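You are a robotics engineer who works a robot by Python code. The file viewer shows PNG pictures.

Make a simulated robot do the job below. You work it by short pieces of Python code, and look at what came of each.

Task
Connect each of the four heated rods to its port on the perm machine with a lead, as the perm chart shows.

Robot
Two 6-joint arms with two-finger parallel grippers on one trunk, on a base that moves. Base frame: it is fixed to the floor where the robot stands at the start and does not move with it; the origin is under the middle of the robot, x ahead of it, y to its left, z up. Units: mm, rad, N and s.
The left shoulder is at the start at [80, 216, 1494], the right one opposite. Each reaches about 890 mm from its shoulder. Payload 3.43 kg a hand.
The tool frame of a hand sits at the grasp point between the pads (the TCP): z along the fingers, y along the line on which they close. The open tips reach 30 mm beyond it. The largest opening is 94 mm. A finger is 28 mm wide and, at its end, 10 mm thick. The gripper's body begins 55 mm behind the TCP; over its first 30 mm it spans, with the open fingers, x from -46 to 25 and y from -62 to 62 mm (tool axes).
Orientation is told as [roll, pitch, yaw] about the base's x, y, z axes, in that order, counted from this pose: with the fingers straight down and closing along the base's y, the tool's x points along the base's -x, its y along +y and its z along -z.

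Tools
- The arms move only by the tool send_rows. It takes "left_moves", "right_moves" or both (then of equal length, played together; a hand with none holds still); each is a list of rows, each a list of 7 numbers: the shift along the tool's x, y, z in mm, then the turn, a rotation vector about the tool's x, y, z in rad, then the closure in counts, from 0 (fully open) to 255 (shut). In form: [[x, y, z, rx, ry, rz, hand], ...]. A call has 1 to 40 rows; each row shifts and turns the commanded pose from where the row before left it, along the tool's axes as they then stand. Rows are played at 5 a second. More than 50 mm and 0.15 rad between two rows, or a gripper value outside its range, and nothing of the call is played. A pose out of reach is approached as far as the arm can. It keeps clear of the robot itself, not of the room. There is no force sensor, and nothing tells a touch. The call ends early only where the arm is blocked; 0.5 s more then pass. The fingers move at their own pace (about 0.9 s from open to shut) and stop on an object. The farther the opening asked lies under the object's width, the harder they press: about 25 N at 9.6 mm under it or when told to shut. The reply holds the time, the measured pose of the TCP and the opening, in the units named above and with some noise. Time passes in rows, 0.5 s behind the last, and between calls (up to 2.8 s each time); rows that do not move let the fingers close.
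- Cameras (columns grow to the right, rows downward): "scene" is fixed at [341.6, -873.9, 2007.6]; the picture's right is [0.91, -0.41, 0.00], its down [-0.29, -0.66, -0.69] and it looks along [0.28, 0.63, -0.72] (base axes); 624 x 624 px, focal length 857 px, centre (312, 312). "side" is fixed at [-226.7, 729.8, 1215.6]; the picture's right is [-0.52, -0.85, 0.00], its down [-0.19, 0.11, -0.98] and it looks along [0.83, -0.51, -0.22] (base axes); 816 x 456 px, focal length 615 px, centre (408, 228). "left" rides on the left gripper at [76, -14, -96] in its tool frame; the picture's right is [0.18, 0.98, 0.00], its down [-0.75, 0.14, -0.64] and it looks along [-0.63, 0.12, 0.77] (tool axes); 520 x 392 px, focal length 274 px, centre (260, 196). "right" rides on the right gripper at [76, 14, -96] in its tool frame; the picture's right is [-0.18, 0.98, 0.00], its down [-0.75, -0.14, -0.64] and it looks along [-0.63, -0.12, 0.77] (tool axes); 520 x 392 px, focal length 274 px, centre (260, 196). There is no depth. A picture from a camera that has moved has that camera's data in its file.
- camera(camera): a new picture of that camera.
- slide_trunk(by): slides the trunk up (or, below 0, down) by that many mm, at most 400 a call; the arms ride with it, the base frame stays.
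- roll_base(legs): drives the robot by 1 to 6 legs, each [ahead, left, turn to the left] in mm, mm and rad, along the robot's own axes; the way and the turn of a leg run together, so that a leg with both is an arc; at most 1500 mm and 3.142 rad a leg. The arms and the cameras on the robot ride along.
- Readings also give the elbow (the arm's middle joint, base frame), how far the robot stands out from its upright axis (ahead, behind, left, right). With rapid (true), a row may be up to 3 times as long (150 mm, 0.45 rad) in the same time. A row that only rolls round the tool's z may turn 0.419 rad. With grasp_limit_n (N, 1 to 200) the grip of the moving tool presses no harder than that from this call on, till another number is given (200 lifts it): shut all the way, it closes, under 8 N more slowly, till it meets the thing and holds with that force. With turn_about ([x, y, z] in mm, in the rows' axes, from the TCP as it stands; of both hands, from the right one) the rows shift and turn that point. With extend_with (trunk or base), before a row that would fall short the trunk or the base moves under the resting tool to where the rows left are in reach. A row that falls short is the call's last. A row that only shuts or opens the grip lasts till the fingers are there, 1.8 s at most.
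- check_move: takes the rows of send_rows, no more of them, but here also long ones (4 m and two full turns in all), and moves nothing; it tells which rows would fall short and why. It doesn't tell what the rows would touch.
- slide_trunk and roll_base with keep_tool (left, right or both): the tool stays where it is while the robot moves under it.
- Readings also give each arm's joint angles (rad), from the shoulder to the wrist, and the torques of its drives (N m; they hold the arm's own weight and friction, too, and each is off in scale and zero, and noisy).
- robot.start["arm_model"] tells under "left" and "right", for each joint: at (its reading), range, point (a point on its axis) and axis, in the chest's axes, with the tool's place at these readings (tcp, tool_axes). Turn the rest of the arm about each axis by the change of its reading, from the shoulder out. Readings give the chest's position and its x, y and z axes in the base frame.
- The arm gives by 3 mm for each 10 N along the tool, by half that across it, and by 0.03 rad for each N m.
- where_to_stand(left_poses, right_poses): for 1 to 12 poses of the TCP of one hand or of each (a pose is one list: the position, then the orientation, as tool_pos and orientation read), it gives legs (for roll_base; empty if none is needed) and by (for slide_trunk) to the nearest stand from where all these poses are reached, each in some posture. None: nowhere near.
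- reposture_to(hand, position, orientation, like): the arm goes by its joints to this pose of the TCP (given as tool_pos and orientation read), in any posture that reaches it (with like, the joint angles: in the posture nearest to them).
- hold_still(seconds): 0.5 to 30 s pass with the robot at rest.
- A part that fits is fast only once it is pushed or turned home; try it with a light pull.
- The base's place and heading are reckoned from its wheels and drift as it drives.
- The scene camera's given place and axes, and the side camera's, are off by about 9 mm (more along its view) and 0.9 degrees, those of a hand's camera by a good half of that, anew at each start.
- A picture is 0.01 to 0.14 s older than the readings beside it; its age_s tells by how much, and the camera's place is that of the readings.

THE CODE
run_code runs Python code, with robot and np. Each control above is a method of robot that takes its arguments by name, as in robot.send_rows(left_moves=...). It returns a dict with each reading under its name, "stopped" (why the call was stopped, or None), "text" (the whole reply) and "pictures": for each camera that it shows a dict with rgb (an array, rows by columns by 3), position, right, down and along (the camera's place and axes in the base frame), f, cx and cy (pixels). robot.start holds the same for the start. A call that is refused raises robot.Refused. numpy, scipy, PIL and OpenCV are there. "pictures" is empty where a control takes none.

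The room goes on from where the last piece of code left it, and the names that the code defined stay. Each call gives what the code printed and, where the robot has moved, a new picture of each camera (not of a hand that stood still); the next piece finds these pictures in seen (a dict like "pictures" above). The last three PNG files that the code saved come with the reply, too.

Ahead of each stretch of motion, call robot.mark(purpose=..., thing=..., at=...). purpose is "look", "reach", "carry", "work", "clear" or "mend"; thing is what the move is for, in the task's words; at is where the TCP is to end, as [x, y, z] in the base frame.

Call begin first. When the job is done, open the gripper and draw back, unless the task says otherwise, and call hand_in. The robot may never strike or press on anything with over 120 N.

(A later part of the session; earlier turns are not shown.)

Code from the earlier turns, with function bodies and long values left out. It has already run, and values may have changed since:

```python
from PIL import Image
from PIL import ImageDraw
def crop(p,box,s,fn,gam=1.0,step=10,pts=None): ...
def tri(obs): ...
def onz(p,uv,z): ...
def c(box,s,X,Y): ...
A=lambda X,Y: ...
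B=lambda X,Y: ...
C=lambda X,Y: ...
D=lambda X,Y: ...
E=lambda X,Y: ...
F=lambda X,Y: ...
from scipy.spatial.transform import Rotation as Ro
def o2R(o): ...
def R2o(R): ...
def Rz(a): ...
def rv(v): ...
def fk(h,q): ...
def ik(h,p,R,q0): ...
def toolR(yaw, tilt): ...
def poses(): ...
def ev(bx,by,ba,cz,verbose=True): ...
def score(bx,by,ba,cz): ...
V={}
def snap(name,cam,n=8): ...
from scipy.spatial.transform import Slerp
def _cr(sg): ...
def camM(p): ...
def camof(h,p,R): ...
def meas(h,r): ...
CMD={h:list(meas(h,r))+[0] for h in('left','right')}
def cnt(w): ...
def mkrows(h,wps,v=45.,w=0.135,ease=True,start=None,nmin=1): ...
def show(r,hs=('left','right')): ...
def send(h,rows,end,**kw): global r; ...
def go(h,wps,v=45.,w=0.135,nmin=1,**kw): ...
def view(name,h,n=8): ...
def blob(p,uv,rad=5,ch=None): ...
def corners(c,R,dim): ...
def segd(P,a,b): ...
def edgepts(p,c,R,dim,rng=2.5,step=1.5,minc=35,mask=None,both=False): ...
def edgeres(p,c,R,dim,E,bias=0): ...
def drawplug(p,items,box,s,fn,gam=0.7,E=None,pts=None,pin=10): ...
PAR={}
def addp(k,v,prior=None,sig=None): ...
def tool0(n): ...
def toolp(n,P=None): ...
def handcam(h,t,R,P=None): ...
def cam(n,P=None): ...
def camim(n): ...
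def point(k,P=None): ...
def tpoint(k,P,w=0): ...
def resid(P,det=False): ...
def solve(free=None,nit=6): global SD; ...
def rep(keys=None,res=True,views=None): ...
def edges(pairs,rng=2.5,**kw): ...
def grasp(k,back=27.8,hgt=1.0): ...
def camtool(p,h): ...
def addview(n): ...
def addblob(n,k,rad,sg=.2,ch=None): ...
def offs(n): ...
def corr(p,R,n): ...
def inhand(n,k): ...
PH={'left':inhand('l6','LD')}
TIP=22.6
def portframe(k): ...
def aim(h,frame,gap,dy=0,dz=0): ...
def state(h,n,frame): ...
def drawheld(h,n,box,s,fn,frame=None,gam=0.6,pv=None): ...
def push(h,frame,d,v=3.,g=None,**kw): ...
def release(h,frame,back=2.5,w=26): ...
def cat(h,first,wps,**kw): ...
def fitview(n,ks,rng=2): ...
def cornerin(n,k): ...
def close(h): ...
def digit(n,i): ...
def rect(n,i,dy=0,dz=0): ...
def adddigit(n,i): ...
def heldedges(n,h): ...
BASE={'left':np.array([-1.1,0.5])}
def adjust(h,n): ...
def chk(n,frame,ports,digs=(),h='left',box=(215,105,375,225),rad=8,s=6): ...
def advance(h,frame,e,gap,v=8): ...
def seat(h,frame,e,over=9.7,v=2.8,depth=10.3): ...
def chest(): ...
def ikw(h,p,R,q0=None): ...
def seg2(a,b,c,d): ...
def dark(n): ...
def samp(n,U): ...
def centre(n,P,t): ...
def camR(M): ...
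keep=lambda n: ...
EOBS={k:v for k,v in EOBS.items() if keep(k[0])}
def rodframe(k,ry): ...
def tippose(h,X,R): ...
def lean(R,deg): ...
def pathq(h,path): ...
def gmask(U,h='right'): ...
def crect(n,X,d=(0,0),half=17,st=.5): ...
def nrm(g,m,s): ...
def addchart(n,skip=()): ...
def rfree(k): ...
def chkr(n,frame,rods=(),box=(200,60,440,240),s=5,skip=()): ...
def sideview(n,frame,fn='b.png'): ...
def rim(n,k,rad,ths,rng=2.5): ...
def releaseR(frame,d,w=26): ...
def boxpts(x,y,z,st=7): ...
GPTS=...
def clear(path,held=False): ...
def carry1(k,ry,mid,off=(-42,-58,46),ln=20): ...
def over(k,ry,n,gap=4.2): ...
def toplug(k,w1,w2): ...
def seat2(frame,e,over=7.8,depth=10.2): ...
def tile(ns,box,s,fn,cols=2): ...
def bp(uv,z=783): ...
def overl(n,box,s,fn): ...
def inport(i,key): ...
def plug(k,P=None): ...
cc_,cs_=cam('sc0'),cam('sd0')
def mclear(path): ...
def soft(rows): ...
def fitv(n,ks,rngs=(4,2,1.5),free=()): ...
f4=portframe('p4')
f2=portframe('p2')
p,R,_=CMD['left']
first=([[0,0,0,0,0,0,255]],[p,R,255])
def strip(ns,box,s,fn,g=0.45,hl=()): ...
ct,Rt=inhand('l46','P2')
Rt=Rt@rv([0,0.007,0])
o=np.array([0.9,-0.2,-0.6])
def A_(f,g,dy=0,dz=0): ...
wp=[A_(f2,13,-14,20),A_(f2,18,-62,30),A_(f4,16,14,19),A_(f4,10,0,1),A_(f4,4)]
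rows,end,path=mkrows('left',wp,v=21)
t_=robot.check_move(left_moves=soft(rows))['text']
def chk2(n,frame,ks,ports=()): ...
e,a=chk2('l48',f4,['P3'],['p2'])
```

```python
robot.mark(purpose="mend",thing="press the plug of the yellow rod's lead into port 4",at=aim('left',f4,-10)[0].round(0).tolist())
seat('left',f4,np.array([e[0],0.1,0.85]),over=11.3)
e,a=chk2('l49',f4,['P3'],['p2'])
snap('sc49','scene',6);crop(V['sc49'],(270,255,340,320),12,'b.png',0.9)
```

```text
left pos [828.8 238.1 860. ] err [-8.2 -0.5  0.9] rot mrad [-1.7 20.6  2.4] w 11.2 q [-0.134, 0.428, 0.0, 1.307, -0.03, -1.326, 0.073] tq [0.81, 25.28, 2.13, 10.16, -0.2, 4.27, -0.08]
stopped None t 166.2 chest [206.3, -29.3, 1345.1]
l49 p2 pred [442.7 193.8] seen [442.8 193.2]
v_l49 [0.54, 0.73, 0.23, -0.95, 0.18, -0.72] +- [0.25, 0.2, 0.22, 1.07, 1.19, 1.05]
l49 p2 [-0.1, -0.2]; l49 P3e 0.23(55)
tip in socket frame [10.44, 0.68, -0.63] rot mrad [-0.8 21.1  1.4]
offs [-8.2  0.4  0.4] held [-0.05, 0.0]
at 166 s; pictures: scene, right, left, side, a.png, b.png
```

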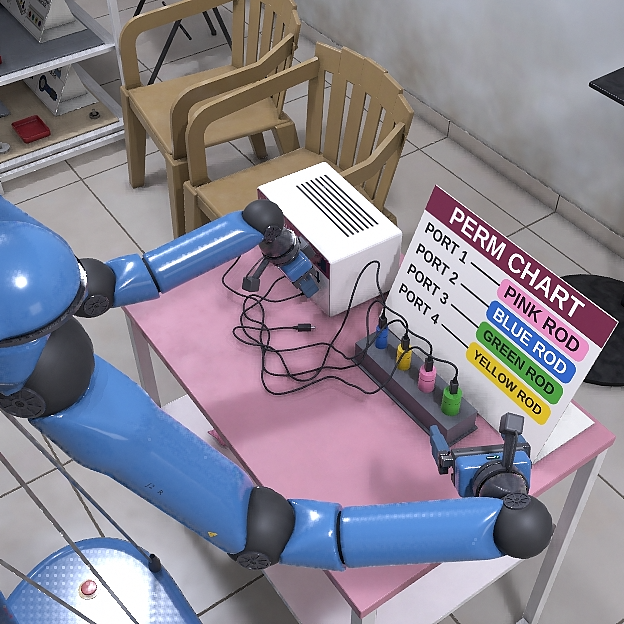

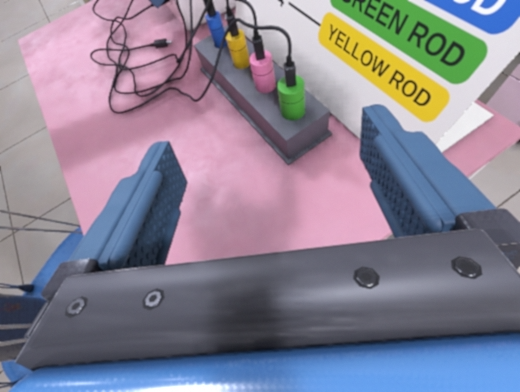

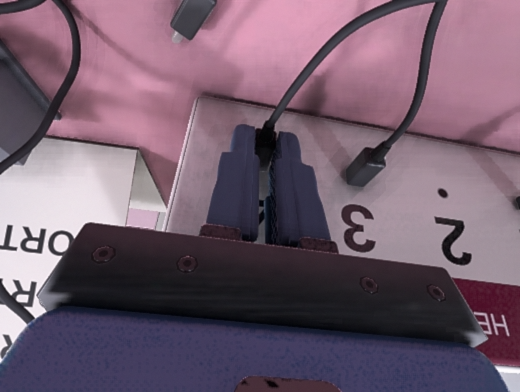

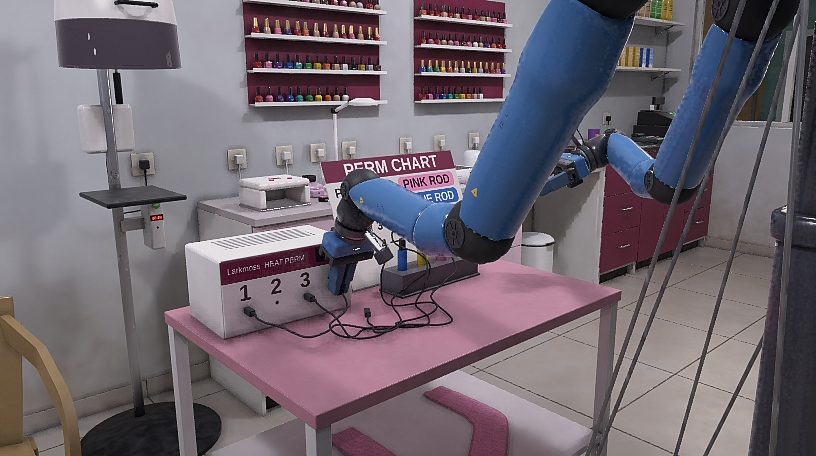

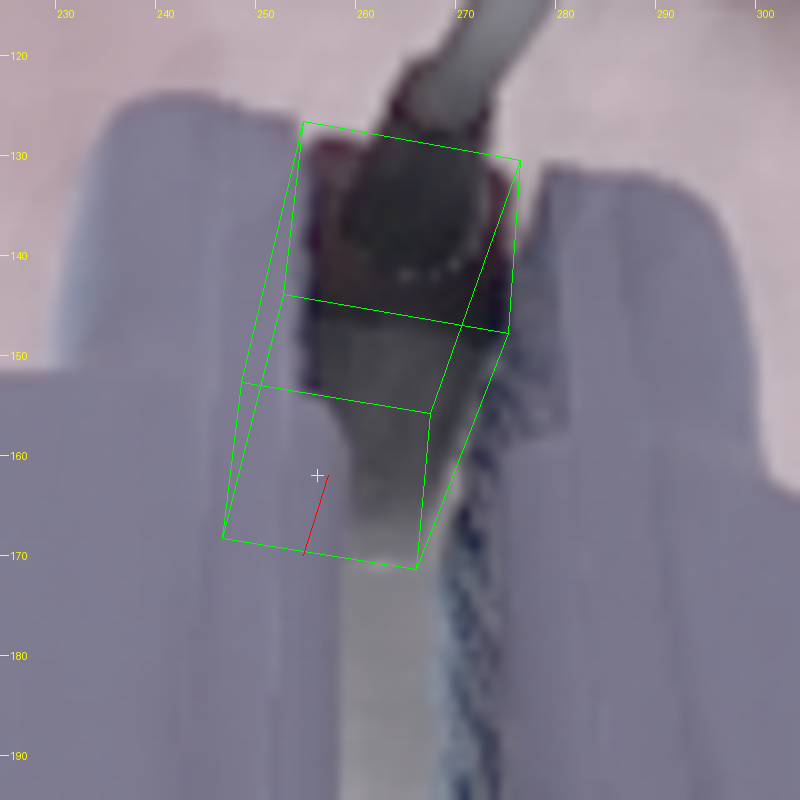

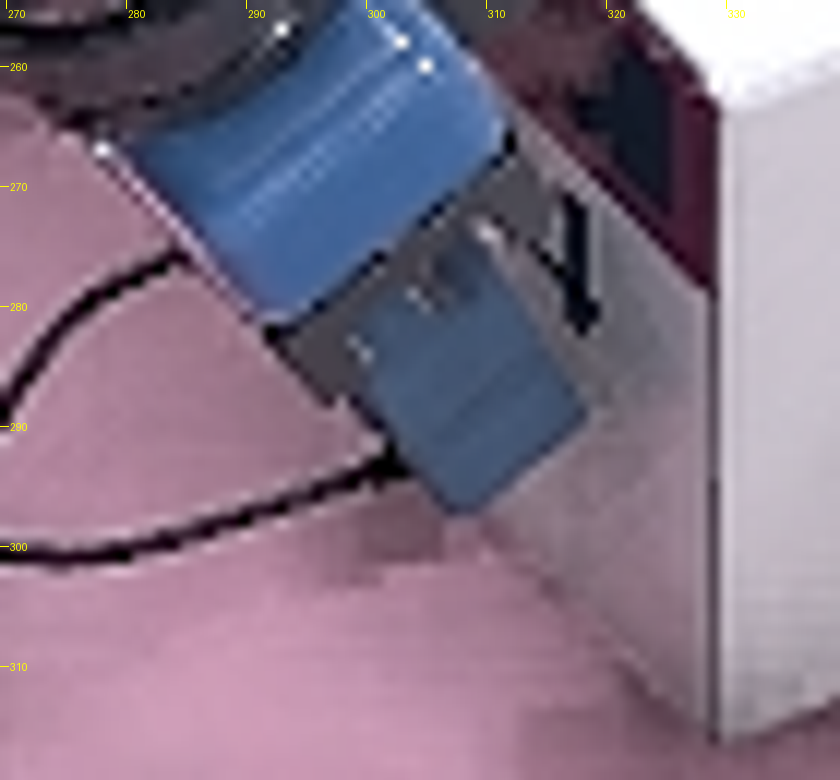

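```python
robot.mark(purpose="work",thing="light pull on the plug in port 4",at=aim('left',f4,-10)[0].round(0).tolist())
push('left',f4,[-12.8,0,0],v=3)
e,a=chk2('l50',f4,['P3'],['p2'])
# the loose plug on the table
addp('pl_LD2',np.array([801.,196.,-430.]),sig=[8,8,200]);addview('sc48') if False else None
c0=onz(cc_,np.array([304.,327.]),786.5);c1=onz(cc_,np.array([314.,327.]),786.5);print(c0,np.arctan2(*(c1-c0)[[1,0]]))
PAR['pl_LD2']=np.array([c0[0],c0[1],1000*np.arctan2(*(c1-c0)[[1,0]])])
for rg in (6,4,2,1.5):
    edges([('l48','LD2')],rg);solve(lambda k:k=='pl_LD2')
rep(['pl_LD2'],views=['l48'])
drawplug(camim('l48'),[plug('LD2')],(160,0,250,80),10,'b.png',0.6)
```

```text
left pos [827.6 238.2 859. ] err [ 3.3  1.2 -0.1] rot mrad [-0.5 -3.4  2.6] w 11.2 q [-0.134, 0.396, 0.0, 1.354, -0.031, -1.314, 0.073] tq [0.2, 15.19, 1.9, 8.21, 0.11, -0.42, -0.05]
stopped None t 167.6 chest [212.6, -27.6, 1344.2]
l50 p2 pred [442.2 193.8] seen [442.9 193.5]
v_l50 [0.7, 0.41, 0.07, -1.08, 0.23, -0.65] +- [0.25, 0.2, 0.21, 1.07, 1.19, 1.05]
l50 p2 [-0.1, -0.3]; l50 P3e 0.20(53)
tip in socket frame [10.4, 0.71, -0.43] rot mrad [-2.3 -3.2  0.4]
offs [ 3.9  0.5 -0.3] held [-0.05, 0.05]
[806.6 191.7 786.5] -0.4394601742146187
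pl_LD2 [806.81, 191.24, -414.98] +- [0.16, 0.07, 4.77]
l48 p2 [-0.1, -0.1]; l48 P3e 0.18(45); l48 LD2e 0.35(65)
at 168 s; pictures: scene, right, side, a.png, b.png
```

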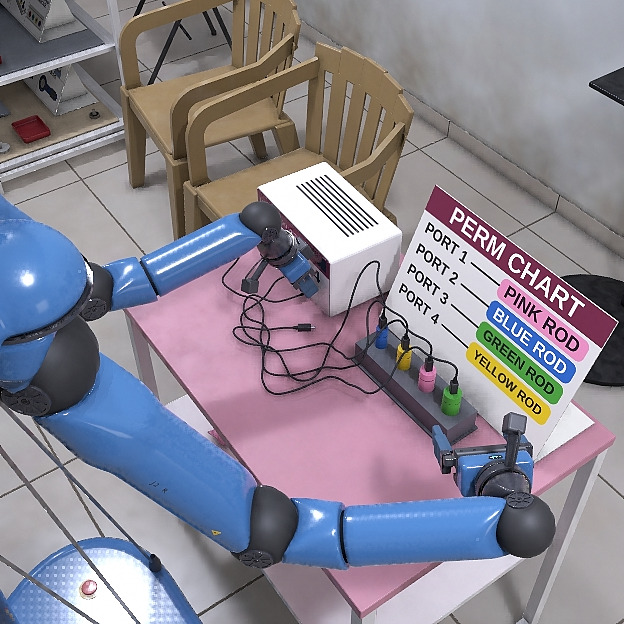

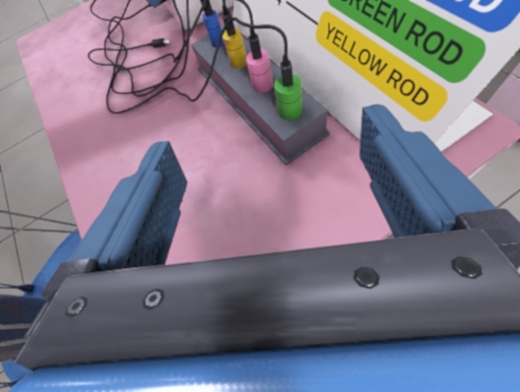

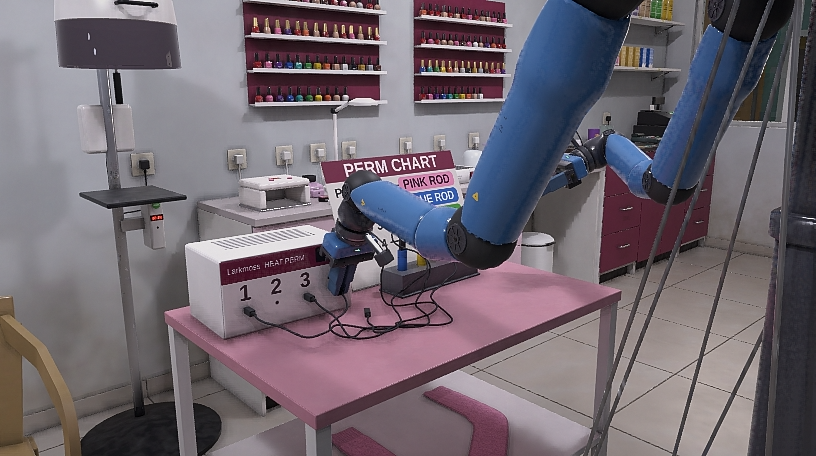

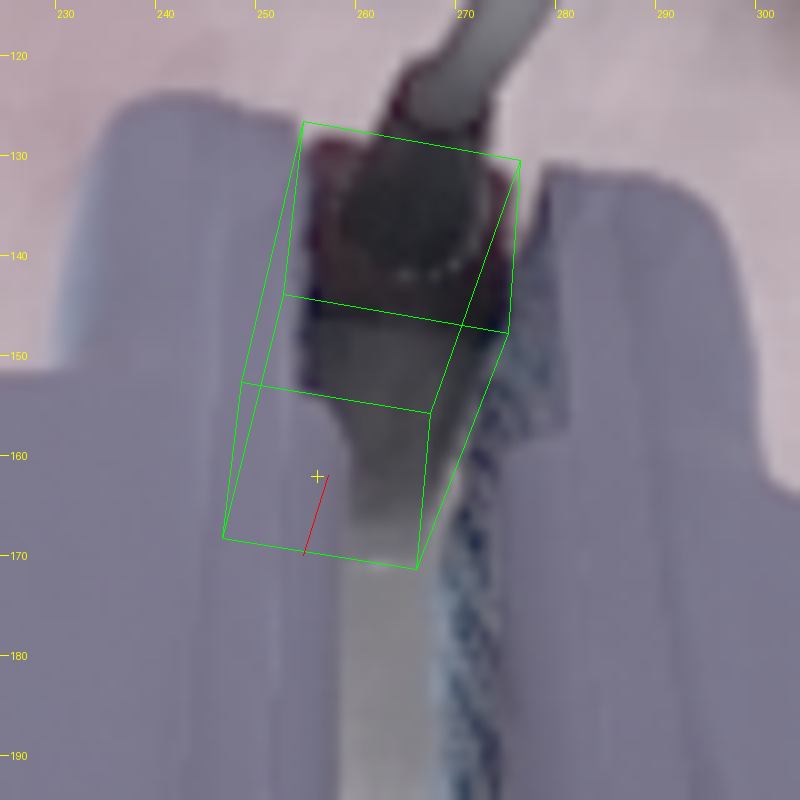

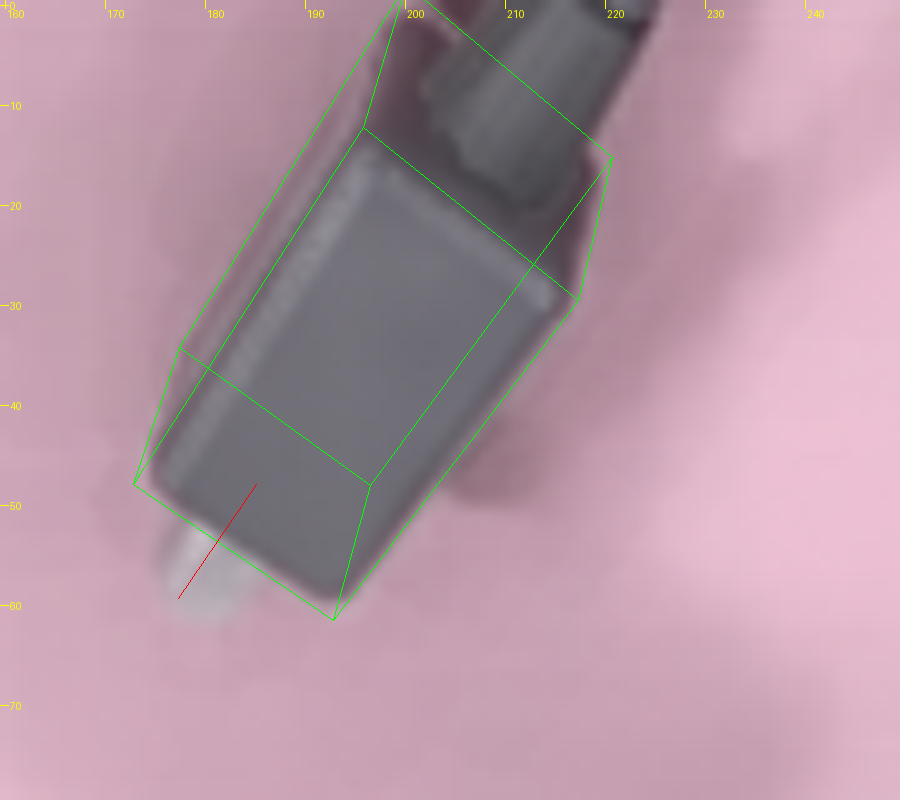

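```python
first=release('left',f4);p,R,_=first[1]
pg,Rg=grasp('LD2',hgt=1.3,back=28.2);Rm=Slerp([0,1],Ro.from_matrix([R,Rg]))
wp=[(p-R[:,2]*30,R,None),((790,217,890),Rm(.6).as_matrix(),None),(pg-Rg[:,2]*60+[3,-2,0],Rg,cnt(24)),(pg-Rg[:,2]*24,Rg,None)]
r2,end,path=mkrows('left',wp,v=22,w=0.13,start=first[1]);mclear(path);pathq('left',path);print([p.round().tolist() for p,_ in path])
# distance of the hand to port 4's lead and to the blue rod's lead
L4=np.array([[850,240,830],[825,237,830],[800,236,827],[775,238,820],[750,250,818]],float);L4=np.vstack([np.linspace(L4[i],L4[i+1],8) for i in range(4)])
Lb=np.array([[791,81,791],[834,128,788],[858,130,828],[868,120,899],[885,110,960]],float);Lb=np.vstack([np.linspace(Lb[i],Lb[i+1],12) for i in range(4)])
print([(int(np.linalg.norm((p+GPTS*[1,-1,1]@R.T)[:,None]-L4,axis=2).min()),int(np.linalg.norm((p+GPTS*[1,-1,1]@R.T)[:,None]-Lb,axis=2).min())) for p,R in path+[(pg,Rg)]]);mclear([(pg,Rg)])
rows=first[0]+r2;print(robot.check_move(left_moves=rows)['text'])
```

```text
machine/lowest 8/837 16/853 22/855 29/856 37/856 47/847 44/832 38/814 33/803
1.41/-1.36 1.49/-1.42 1.53/-1.44 1.57/-1.46 1.60/-1.48 1.61/-1.48 1.58/-1.45 1.51/-1.39 1.46/-1.35
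[[823.0, 237.0, 871.0], [815.0, 236.0, 886.0], [806.0, 231.0, 888.0], [798.0, 223.0, 890.0], [789.0, 216.0, 890.0], [777.0, 209.0, 880.0], [773.0, 205.0, 866.0], [778.0, 202.0, 848.0], [783.0, 202.0, 837.0]]
[(8, 75), (24, 81), (27, 83), (29, 79), (30, 80), (23, 84), (11, 81), (8, 69), (6, 60), (6, 45)]
machine/lowest 24/782
every row is in reach
at 168 s; pictures: scene, side
```

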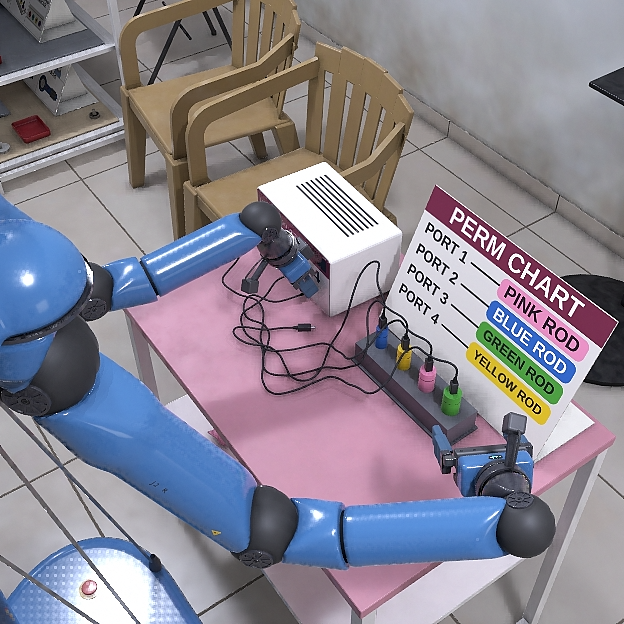

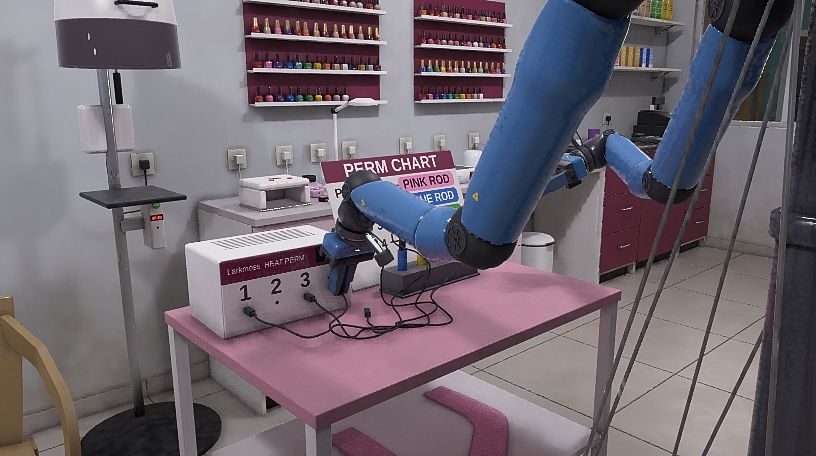

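```python
robot.mark(purpose="mend",thing="the loose plug of the blue rod's lead",at=pg.round(0).tolist())
send('left',rows,end);view('l51','left');addview('l51')
for rg in (4,2,1.5):
    edges([('l51','LD2')],rg);solve(lambda k:k in('pl_LD2','v_l51'))
rep(['pl_LD2','v_l51'],views=['l48','l51']);cornerin('l51','LD2')
drawplug(camim('l51'),[plug('LD2')],(225,90,305,170),10,'a.png',0.6)
snap('sd51','side',6);crop(V['sd51'],(290,270,410,345),8,'b.png',0.8)
```

```text
left pos [785.6 201.9 836.2] err [ 2.3  0.3 -0.8] rot mrad [-1.1 -2.4  2. ] w 24.1 q [-0.108, 0.291, 0.0, 1.438, 0.209, -1.344, -0.504] tq [0.13, 14.84, 2.08, 9.38, 0.06, 0.28, 0.1]
stopped None t 170.5 chest [210.7, -28.6, 1344.9]
pl_LD2 [806.81, 191.23, -408.78] +- [0.15, 0.06, 3.71]
v_l51 [-0.15, 0.7, 0.44, -0.05, 0.1, -0.3] +- [0.42, 0.16, 0.35, 1.19, 1.19, 1.18]
l48 p2 [-0.1, -0.1]; l48 P3e 0.18(45); l48 LD2e 0.37(65); l51 LD2e 0.24(50)
corner in plug frame [-23.6   2.1  17. ] offs [ 2.6  1.  -0.5]
at 171 s; pictures: scene, left, side, a.png, b.png
```

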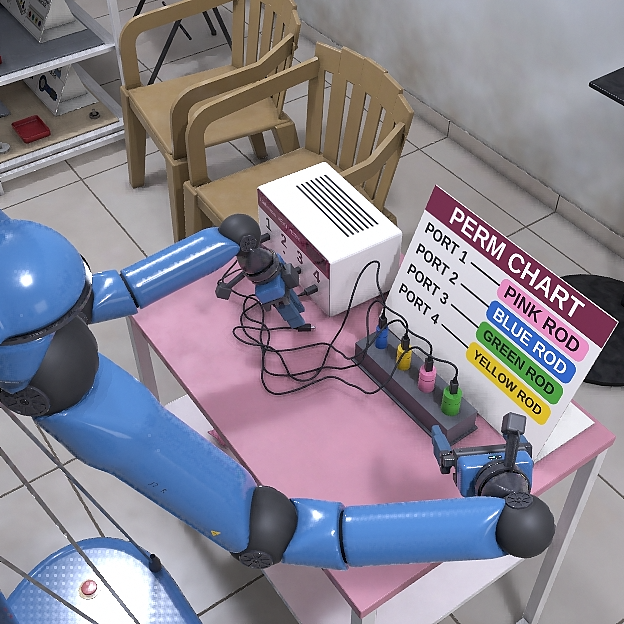

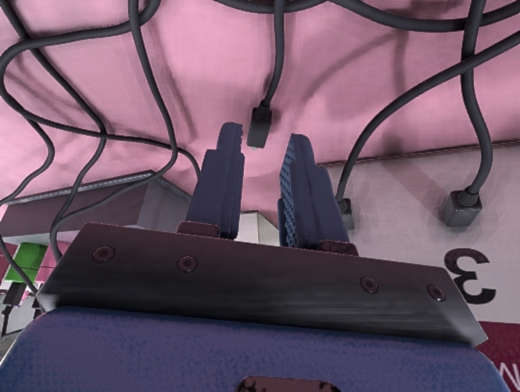

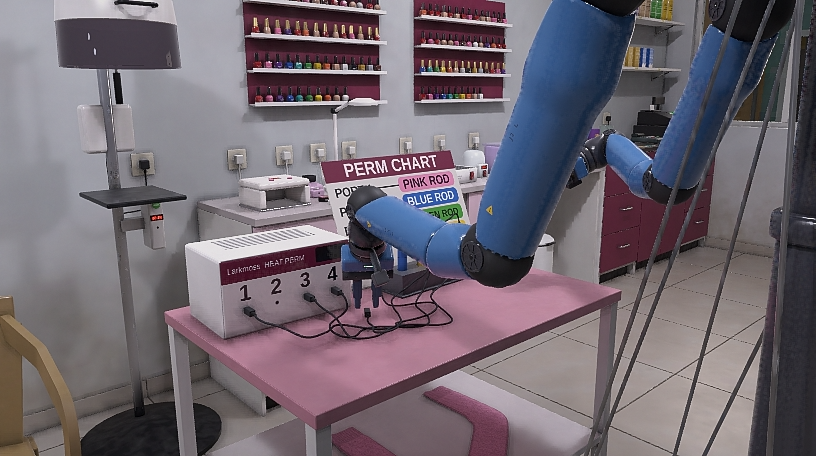

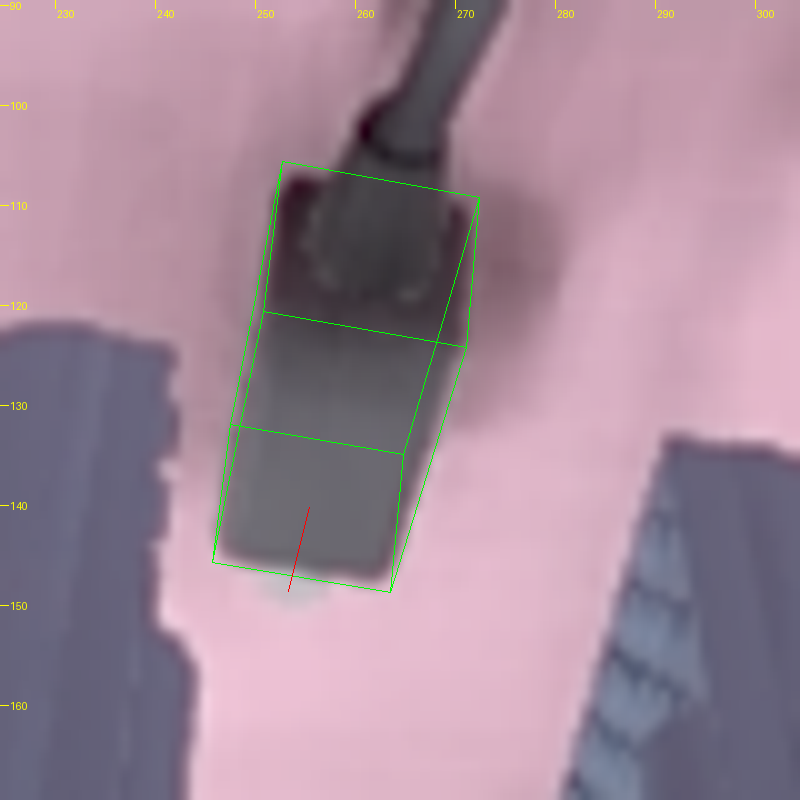

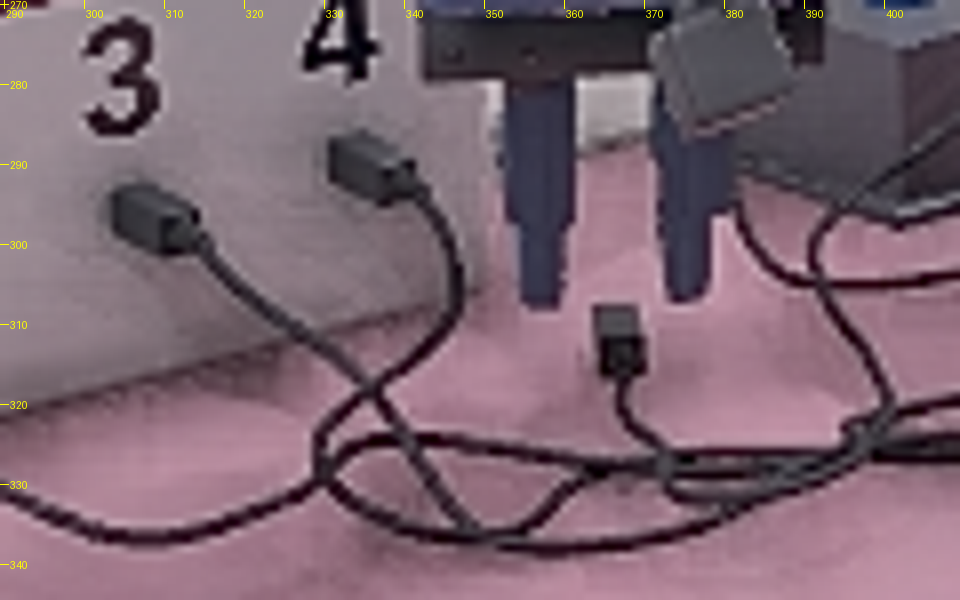

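```python
v_=PAR['pl_LD2'];addp('pl_LD6',np.array([*v_,786.5,0,0]),sig=[3,3,50,2,100,150])
for rg in (2,1.5):
    edges([('l48','LD6'),('l51','LD6')],rg);solve(lambda k:k=='pl_LD6')
rep(['pl_LD6'],views=['l48','l51'])
for k_ in [k_ for k_ in EOBS if k_[1]=='LD6']: del EOBS[k_]
v6=PAR['pl_LD6']
if abs(v6[4])<45 and abs(v6[3]-786.5)<1.3:
    pg,Rg=grasp('LD2',hgt=1.3,back=28.2);o=0.6*offs('l51')[0]
    go('left',[(pg-o,Rg,None)],v=10);view('l52','left');addview('l52')
    for rg in (3,2,1.5):
        edges([('l52','LD2')],rg);solve(lambda k:k in('pl_LD2','v_l52'))
    rep(['pl_LD2','v_l52'],views=['l52']);cornerin('l52','LD2')
    drawplug(camim('l52'),[plug('LD2')],(225,110,305,190),10,'a.png',0.6)
```

```text
pl_LD6 [806.71, 191.25, -408.2, 786.56, 2.37, -13.2] +- [0.36, 0.09, 4.02, 0.38, 19.75, 9.03]
l48 p2 [-0.1, -0.1]; l48 P3e 0.18(45); l48 LD2e 0.37(65); l51 LD2e 0.24(50); l48 LD6e 0.26(65); l51 LD6e 0.29(50)
left pos [793.  196.  815.5] err [ 2.1 -0.8 -0.1] rot mrad [-1.1 -2.4 -4.2] w 24.1 q [-0.12, 0.311, 0.0, 1.346, 0.208, -1.267, -0.506] tq [-0.77, 15.91, 2.21, 8.22, 0.19, 0.46, -0.01]
stopped None t 171.6 chest [211.0, -28.7, 1344.9]
pl_LD2 [806.86, 191.22, -403.48] +- [0.13, 0.05, 3.08]
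v_l52 [-1.27, 0.59, 0.37, -0.39, 0.42, -0.55] +- [0.41, 0.14, 0.3, 1.19, 1.19, 1.18]
l52 LD2e 0.52(52)
corner in plug frame [-16.1  -0.4  -3.6] offs [0.9 0.4 0.3]
at 172 s; pictures: scene, left, side, a.png
```

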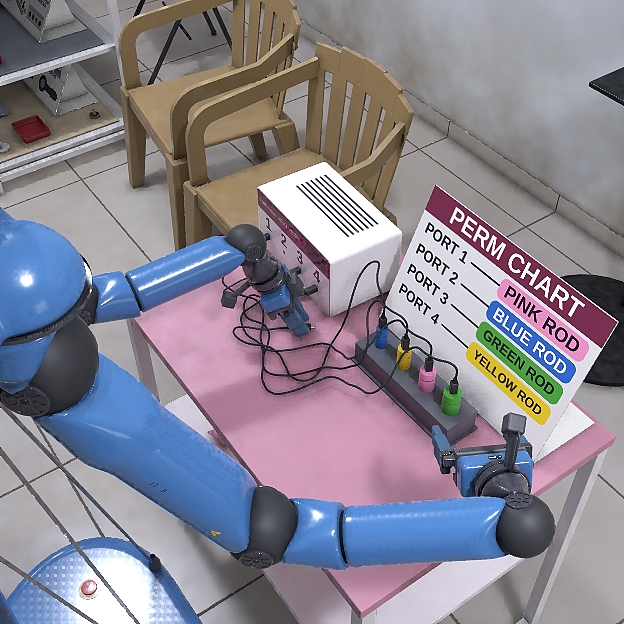

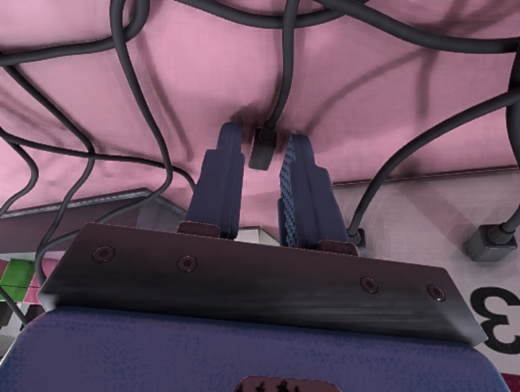

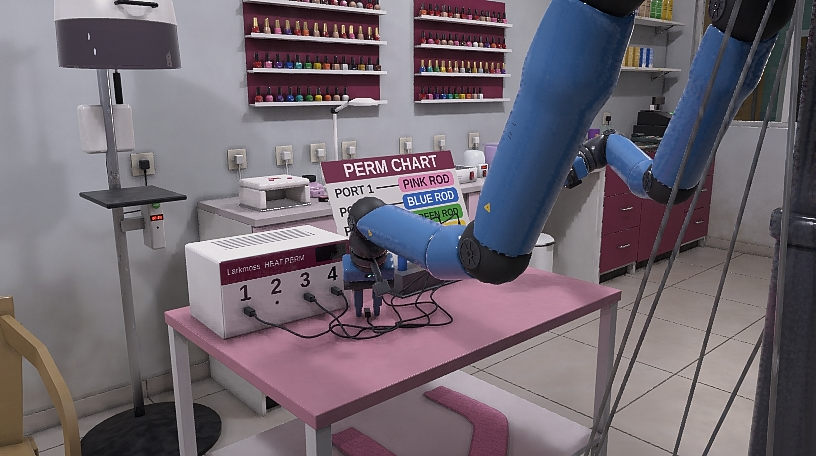

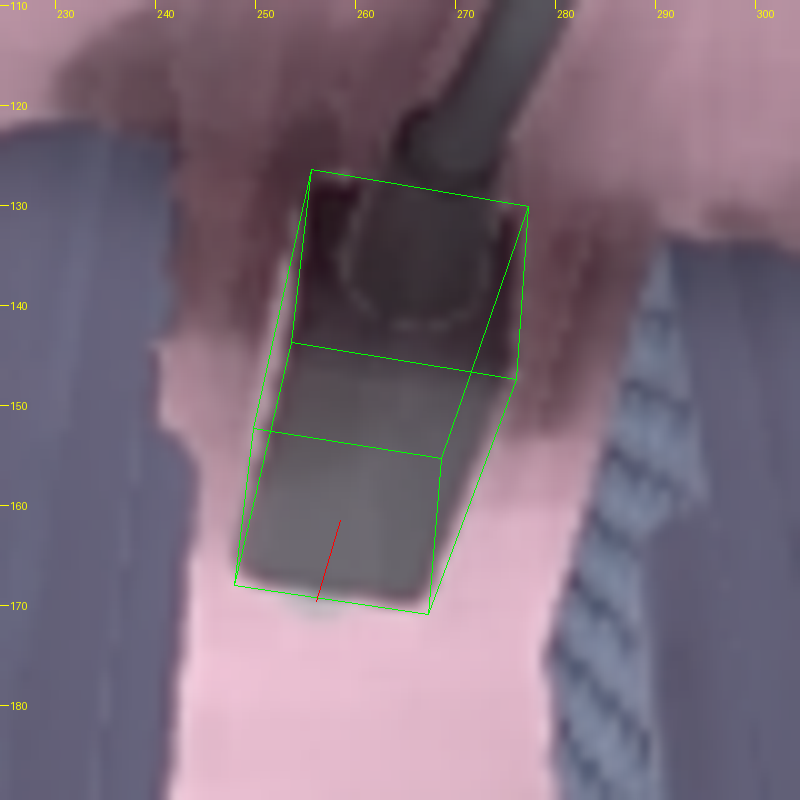

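```python
close('left');view('l53','left');addview('l53')
PH['left']=inhand('l52','LD2');BASE['left']=heldedges('l52','left');print(BASE['left'],heldedges('l53','left'));adjust('left','l53')
strip(['l52','l53','l47'],(250,115,280,180),11,'a.png',0.7)
ct,Rt=PH['left'];o=np.array([1.5,-0.2,-0.3])
p,R,_=CMD['left'];Ra=aim('left',f2,4)[1];Rm=Slerp([0,1],Ro.from_matrix([R,Ra]))
X4,F=f4
wp=[(p+[-3,0,24],Rm(.08).as_matrix(),None),tippose('left',X4+F@[-30,-30,18],Rm(.5).as_matrix()),tippose('left',X4+F@[-25,10,34],Rm(.85).as_matrix()),A_(f2,20,-55,31),A_(f2,16,-13,18),A_(f2,10,0,1),A_(f2,4.5)]
rows,end,path=mkrows('left',wp,v=24);mclear(path);pathq('left',path)
print([(F.T@(p+R@(ct+Rt[:,0]*TIP)-X4)).round().tolist() for p,R in path])
print(robot.check_move(left_moves=soft(rows))['text'])
```

```text
left pos [793.1 195.7 815.2] err [ 2.2 -1.1 -0.4] rot mrad [-1.9 -2.1  4.4] w 11.2 q [-0.124, 0.311, 0.0, 1.344, 0.202, -1.265, -0.496] tq [0.53, 15.51, 2.5, 8.78, 0.15, 0.43, 0.02]
stopped None t 172.4 chest [210.8, -28.7, 1344.9]
[-0.5  1.1] [0.2 1. ]
in-hand shift up, pitch [0.19, 17.71] [0.2, -0.20000000000000007]
machine/lowest 29/794 32/816 35/838 35/853 35/860 35/860 34/858 33/855 31/847 26/831 19/826
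1.40/-1.31 1.48/-1.37 1.53/-1.42 1.57/-1.46 1.58/-1.48 1.57/-1.48 1.56/-1.47 1.54/-1.46 1.50/-1.43 1.43/-1.37 1.38/-1.35
[[-39.0, -54.0, -32.0], [-37.0, -50.0, -9.0], [-31.0, -36.0, 13.0], [-28.0, -16.0, 27.0], [-25.0, 11.0, 34.0], [-23.0, 35.0, 33.0], [-22.0, 60.0, 32.0], [-20.0, 84.0, 29.0], [-18.0, 106.0, 21.0], [-14.0, 122.0, 5.0], [-6.0, 124.0, 0.0]]
every row is in reach
at 172 s; pictures: scene, left, side, a.png
```

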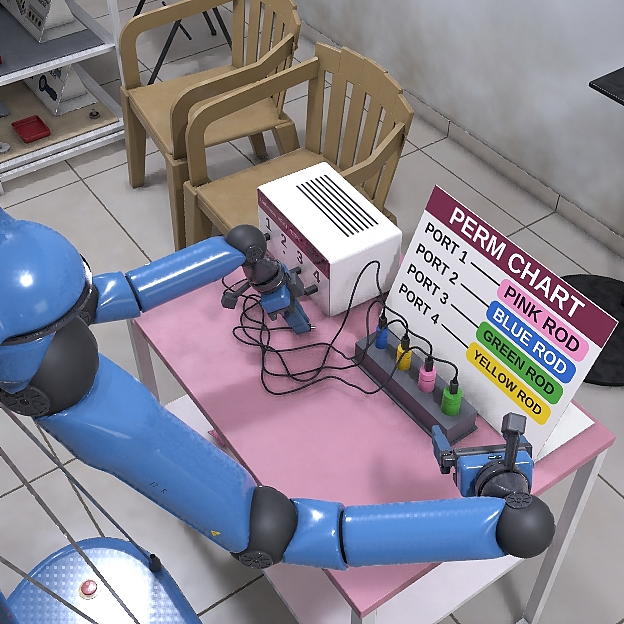

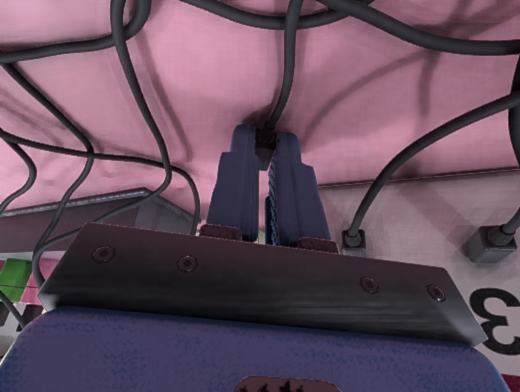

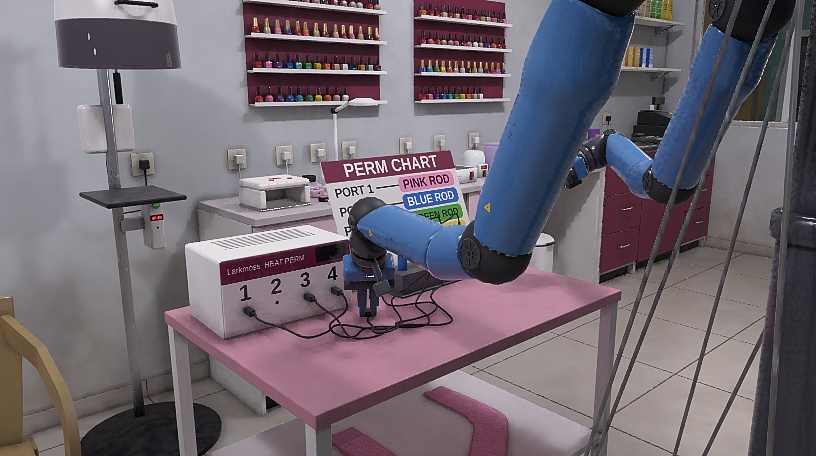

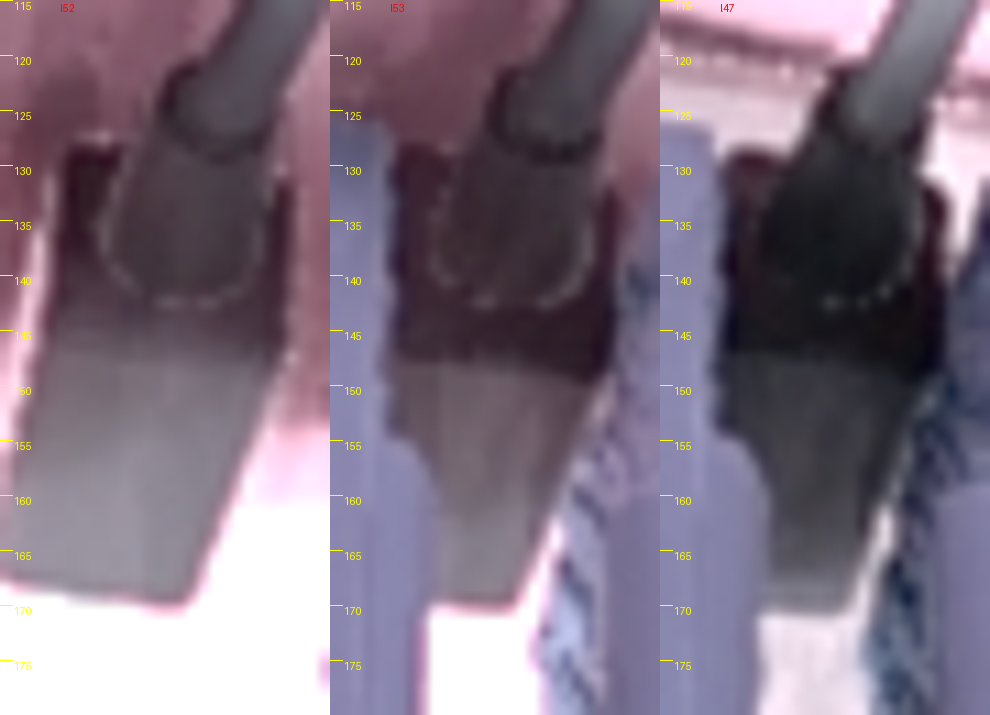

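```python
c1_,R1_=inhand('l46','P2');R1_=R1_@rv([0,0.007,0]);c1_=c1_+R1_[:,2]*0.4
c2_,R2_=inhand('l52','LD2');c2_=c2_+R2_[:,2]*0.25
for c_,R_ in((c1_,R1_),(c2_,R2_),PH['left']): print(np.round(c_,2).tolist(),np.round(c_+R_[:,0]*TIP,2).tolist(),round(float(np.arctan2(R_[2,0],-R_[0,0])),4))
PH['left']=(c2_,R2_);BASE['left']=heldedges('l53','left')
inport(1,'P1')
for rg in (3,2,1.5):
    edges([('l45','P1'),('l46','P1'),('l47','P1')],rg);solve(lambda k:k=='pl_P1')
rep(['pl_P1'],views=['l45','l46','l47']);print(point('p1')-f4[1][:,0]*12.6)
wp=[(p+[-3,0,24],Rm(.08).as_matrix(),None),tippose('left',X4+F@[-30,-32,18],Rm(.5).as_matrix()),tippose('left',X4+F@[-25,8,34],Rm(.85).as_matrix()),A_(f2,20,-55,31),A_(f2,16,-13,18),A_(f2,10,0,1),A_(f2,4.5)]
rows,end,path=mkrows('left',wp,v=24);mclear(path)
t_=robot.check_move(left_moves=soft(rows))['text'];assert 'every row' in t_
robot.mark(purpose="mend",thing="carry the plug of the blue rod's lead to port 2",at=aim('left',f2,-10)[0].round(0).tolist())
send('left',soft(rows),end)
e,a=chk2('l54',f2,['P3','P1'])
snap('sc54','scene',6);crop(V['sc54'],(210,225,350,395),6,'b.png',0.9)
```

```text
[-2.22, 0.0, 33.17] [-22.73, 0.0, 42.67] 0.4336
[-2.2, 0.0, 33.34] [-22.66, 0.0, 42.94] 0.4386
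[-2.18, 0.0, 33.4] [-22.81, 0.0, 42.63] 0.4209
pl_P1 [819.98, 423.42, 135.37, 830.33, -8.24, 33.57] +- [0.25, 0.18, 5.66, 0.19, 6.82, 17.58]
l47 p4 [-0.2, -0.2]; l45 P2e 0.35(46); l45 P3e 0.21(53); l46 P2e 0.48(50); l46 P3e 0.27(51); l47 P3e 0.27(51); l45 P1e 0.16(51); l46 P1e 0.17(50); l47 P1e 0.26(42)
[820.2 423.5 830.2]
machine/lowest 29/794 32/817 35/839 35/854 35/860 35/860 35/858 33/855 31/847 27/831 19/826
left pos [799.9 357.8 859.1] err [ 3.8 -0.6 -0.7] rot mrad [ 0.1 -0.4  2. ] w 11.2 q [0.119, 0.377, 0.0, 1.384, 0.079, -1.33, -0.182] tq [-0.1, 16.57, 2.3, 8.84, 0.0, 0.43, -0.04]
stopped None t 175.3 chest [210.9, -28.6, 1344.9]
v_l54 [-0.2, 0.04, 0.59, -0.54, 0.02, 0.44] +- [0.12, 0.08, 0.07, 0.9, 1.18, 1.07]
l54 P3e 0.22(51); l54 P1e 0.12(48)
tip in socket frame [-3.74, -0.15, 0.06] rot mrad [0.3 1.  2.1]
offs [ 2.2 -0.6 -0.2] held [0.05, 0.2]
at 175 s; pictures: scene, left, side, a.png, b.png
```

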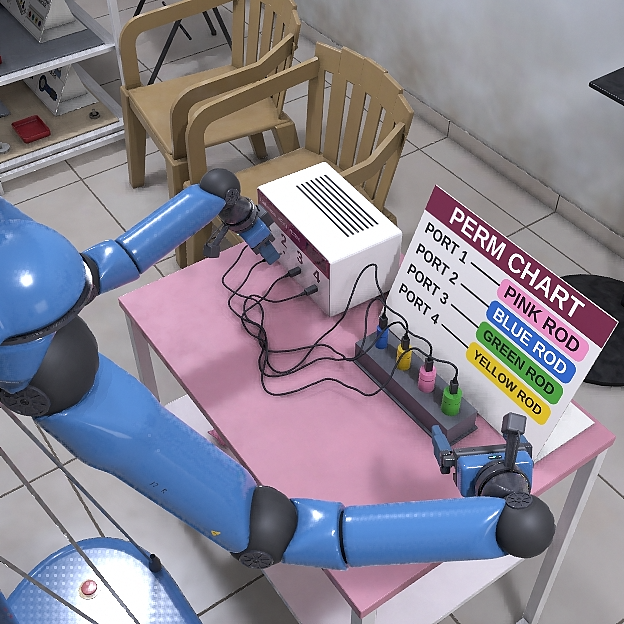

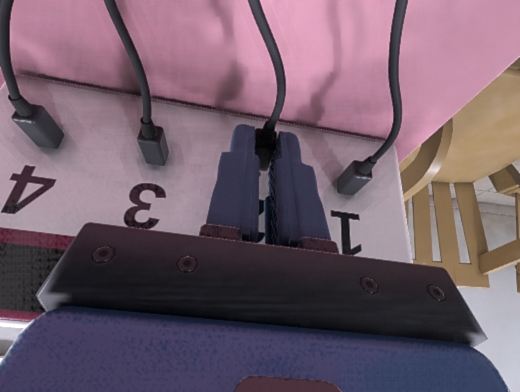

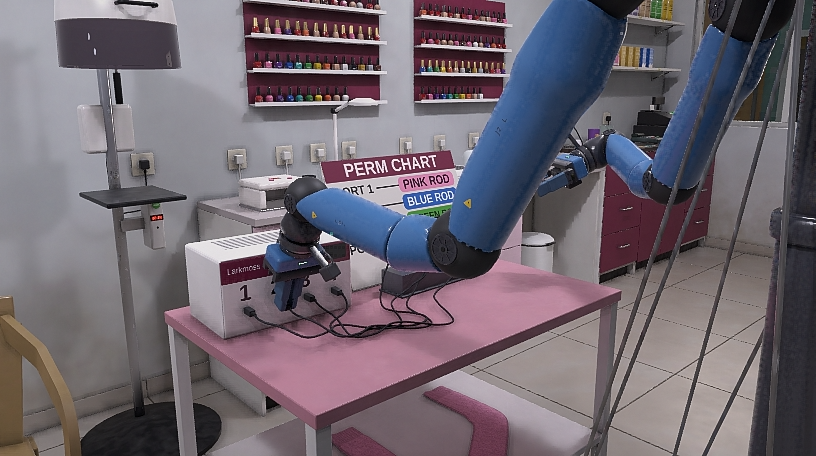

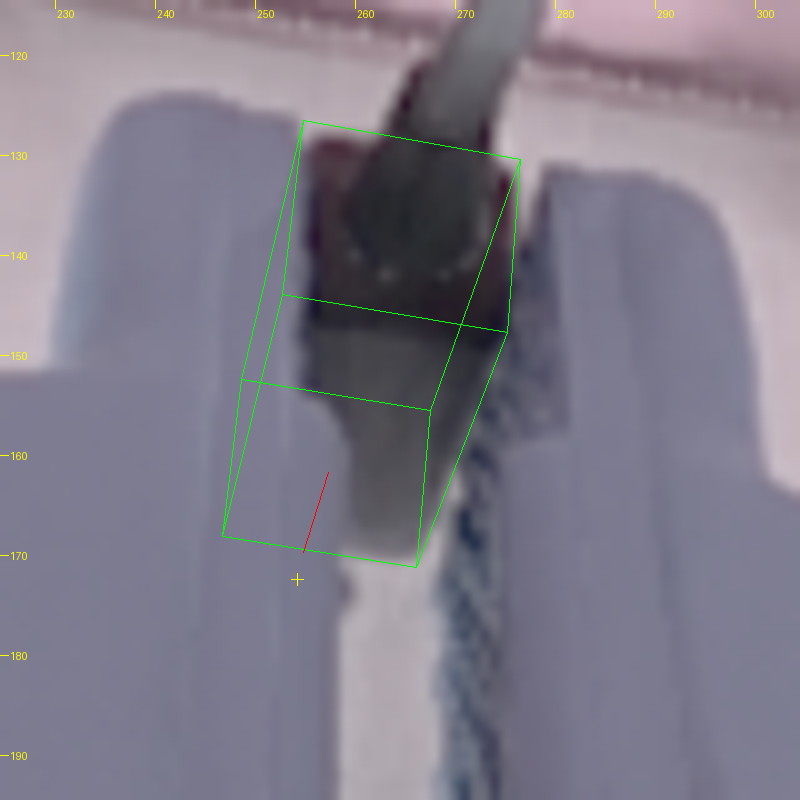

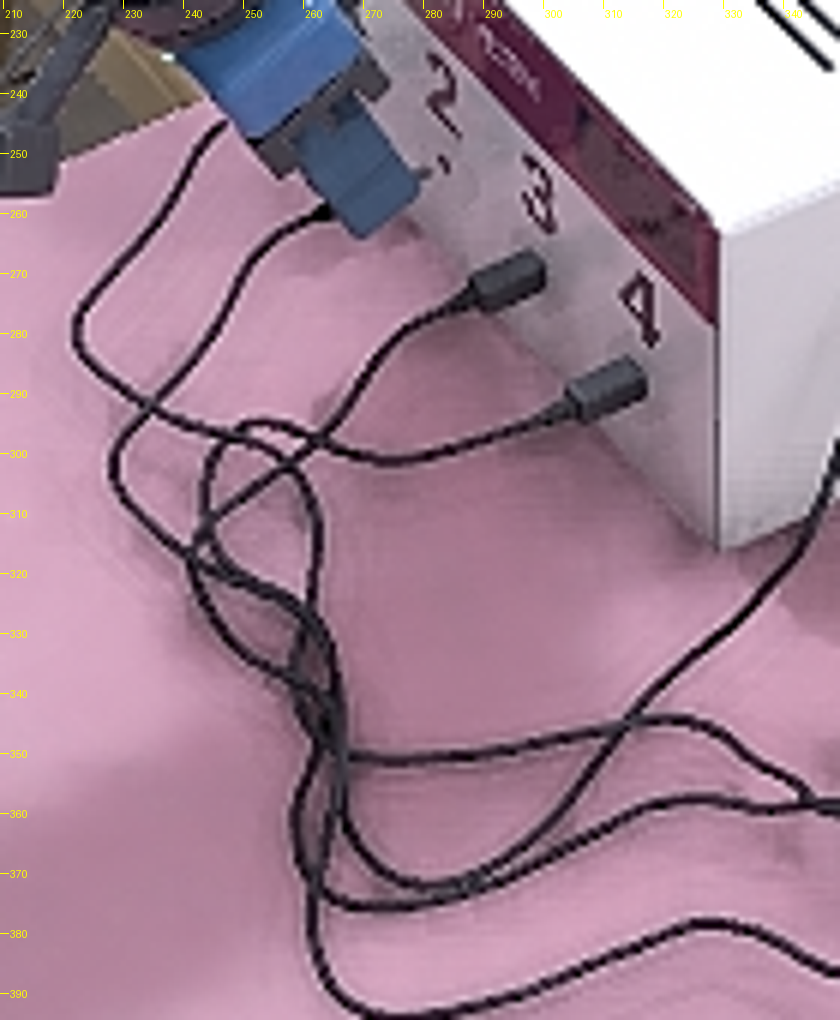

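```python
robot.mark(purpose="mend",thing="press the plug of the blue rod's lead into port 2",at=aim('left',f2,-10)[0].round(0).tolist())
seat('left',f2,np.array([e[0],-0.2,0.25]),over=11.2)
e,a=chk2('l55',f2,['P3','P1'])
```

```text
left pos [814.2 361.3 859.1] err [-6.9 -0.5 -0.4] rot mrad [-1.4 17.6  3.4] w 11.2 q [0.112, 0.445, 0.0, 1.274, 0.073, -1.309, -0.178] tq [-0.91, 26.63, 1.84, 11.14, 0.48, 4.13, -0.03]
stopped None t 177.6 chest [207.2, -28.6, 1345.7]
v_l55 [-0.08, -0.63, -0.14, -0.67, -0.03, 0.09] +- [0.1, 0.07, 0.06, 0.93, 1.18, 1.04]
l55 P3e 0.27(52); l55 P1e 0.15(58)
tip in socket frame [11.46, 0.24, -0.92] rot mrad [-0.4 17.7  3.4]
offs [-7.3 -0.5 -0.3] held [0.0, 0.2]
at 178 s; pictures: scene, right, left, side, a.png
```

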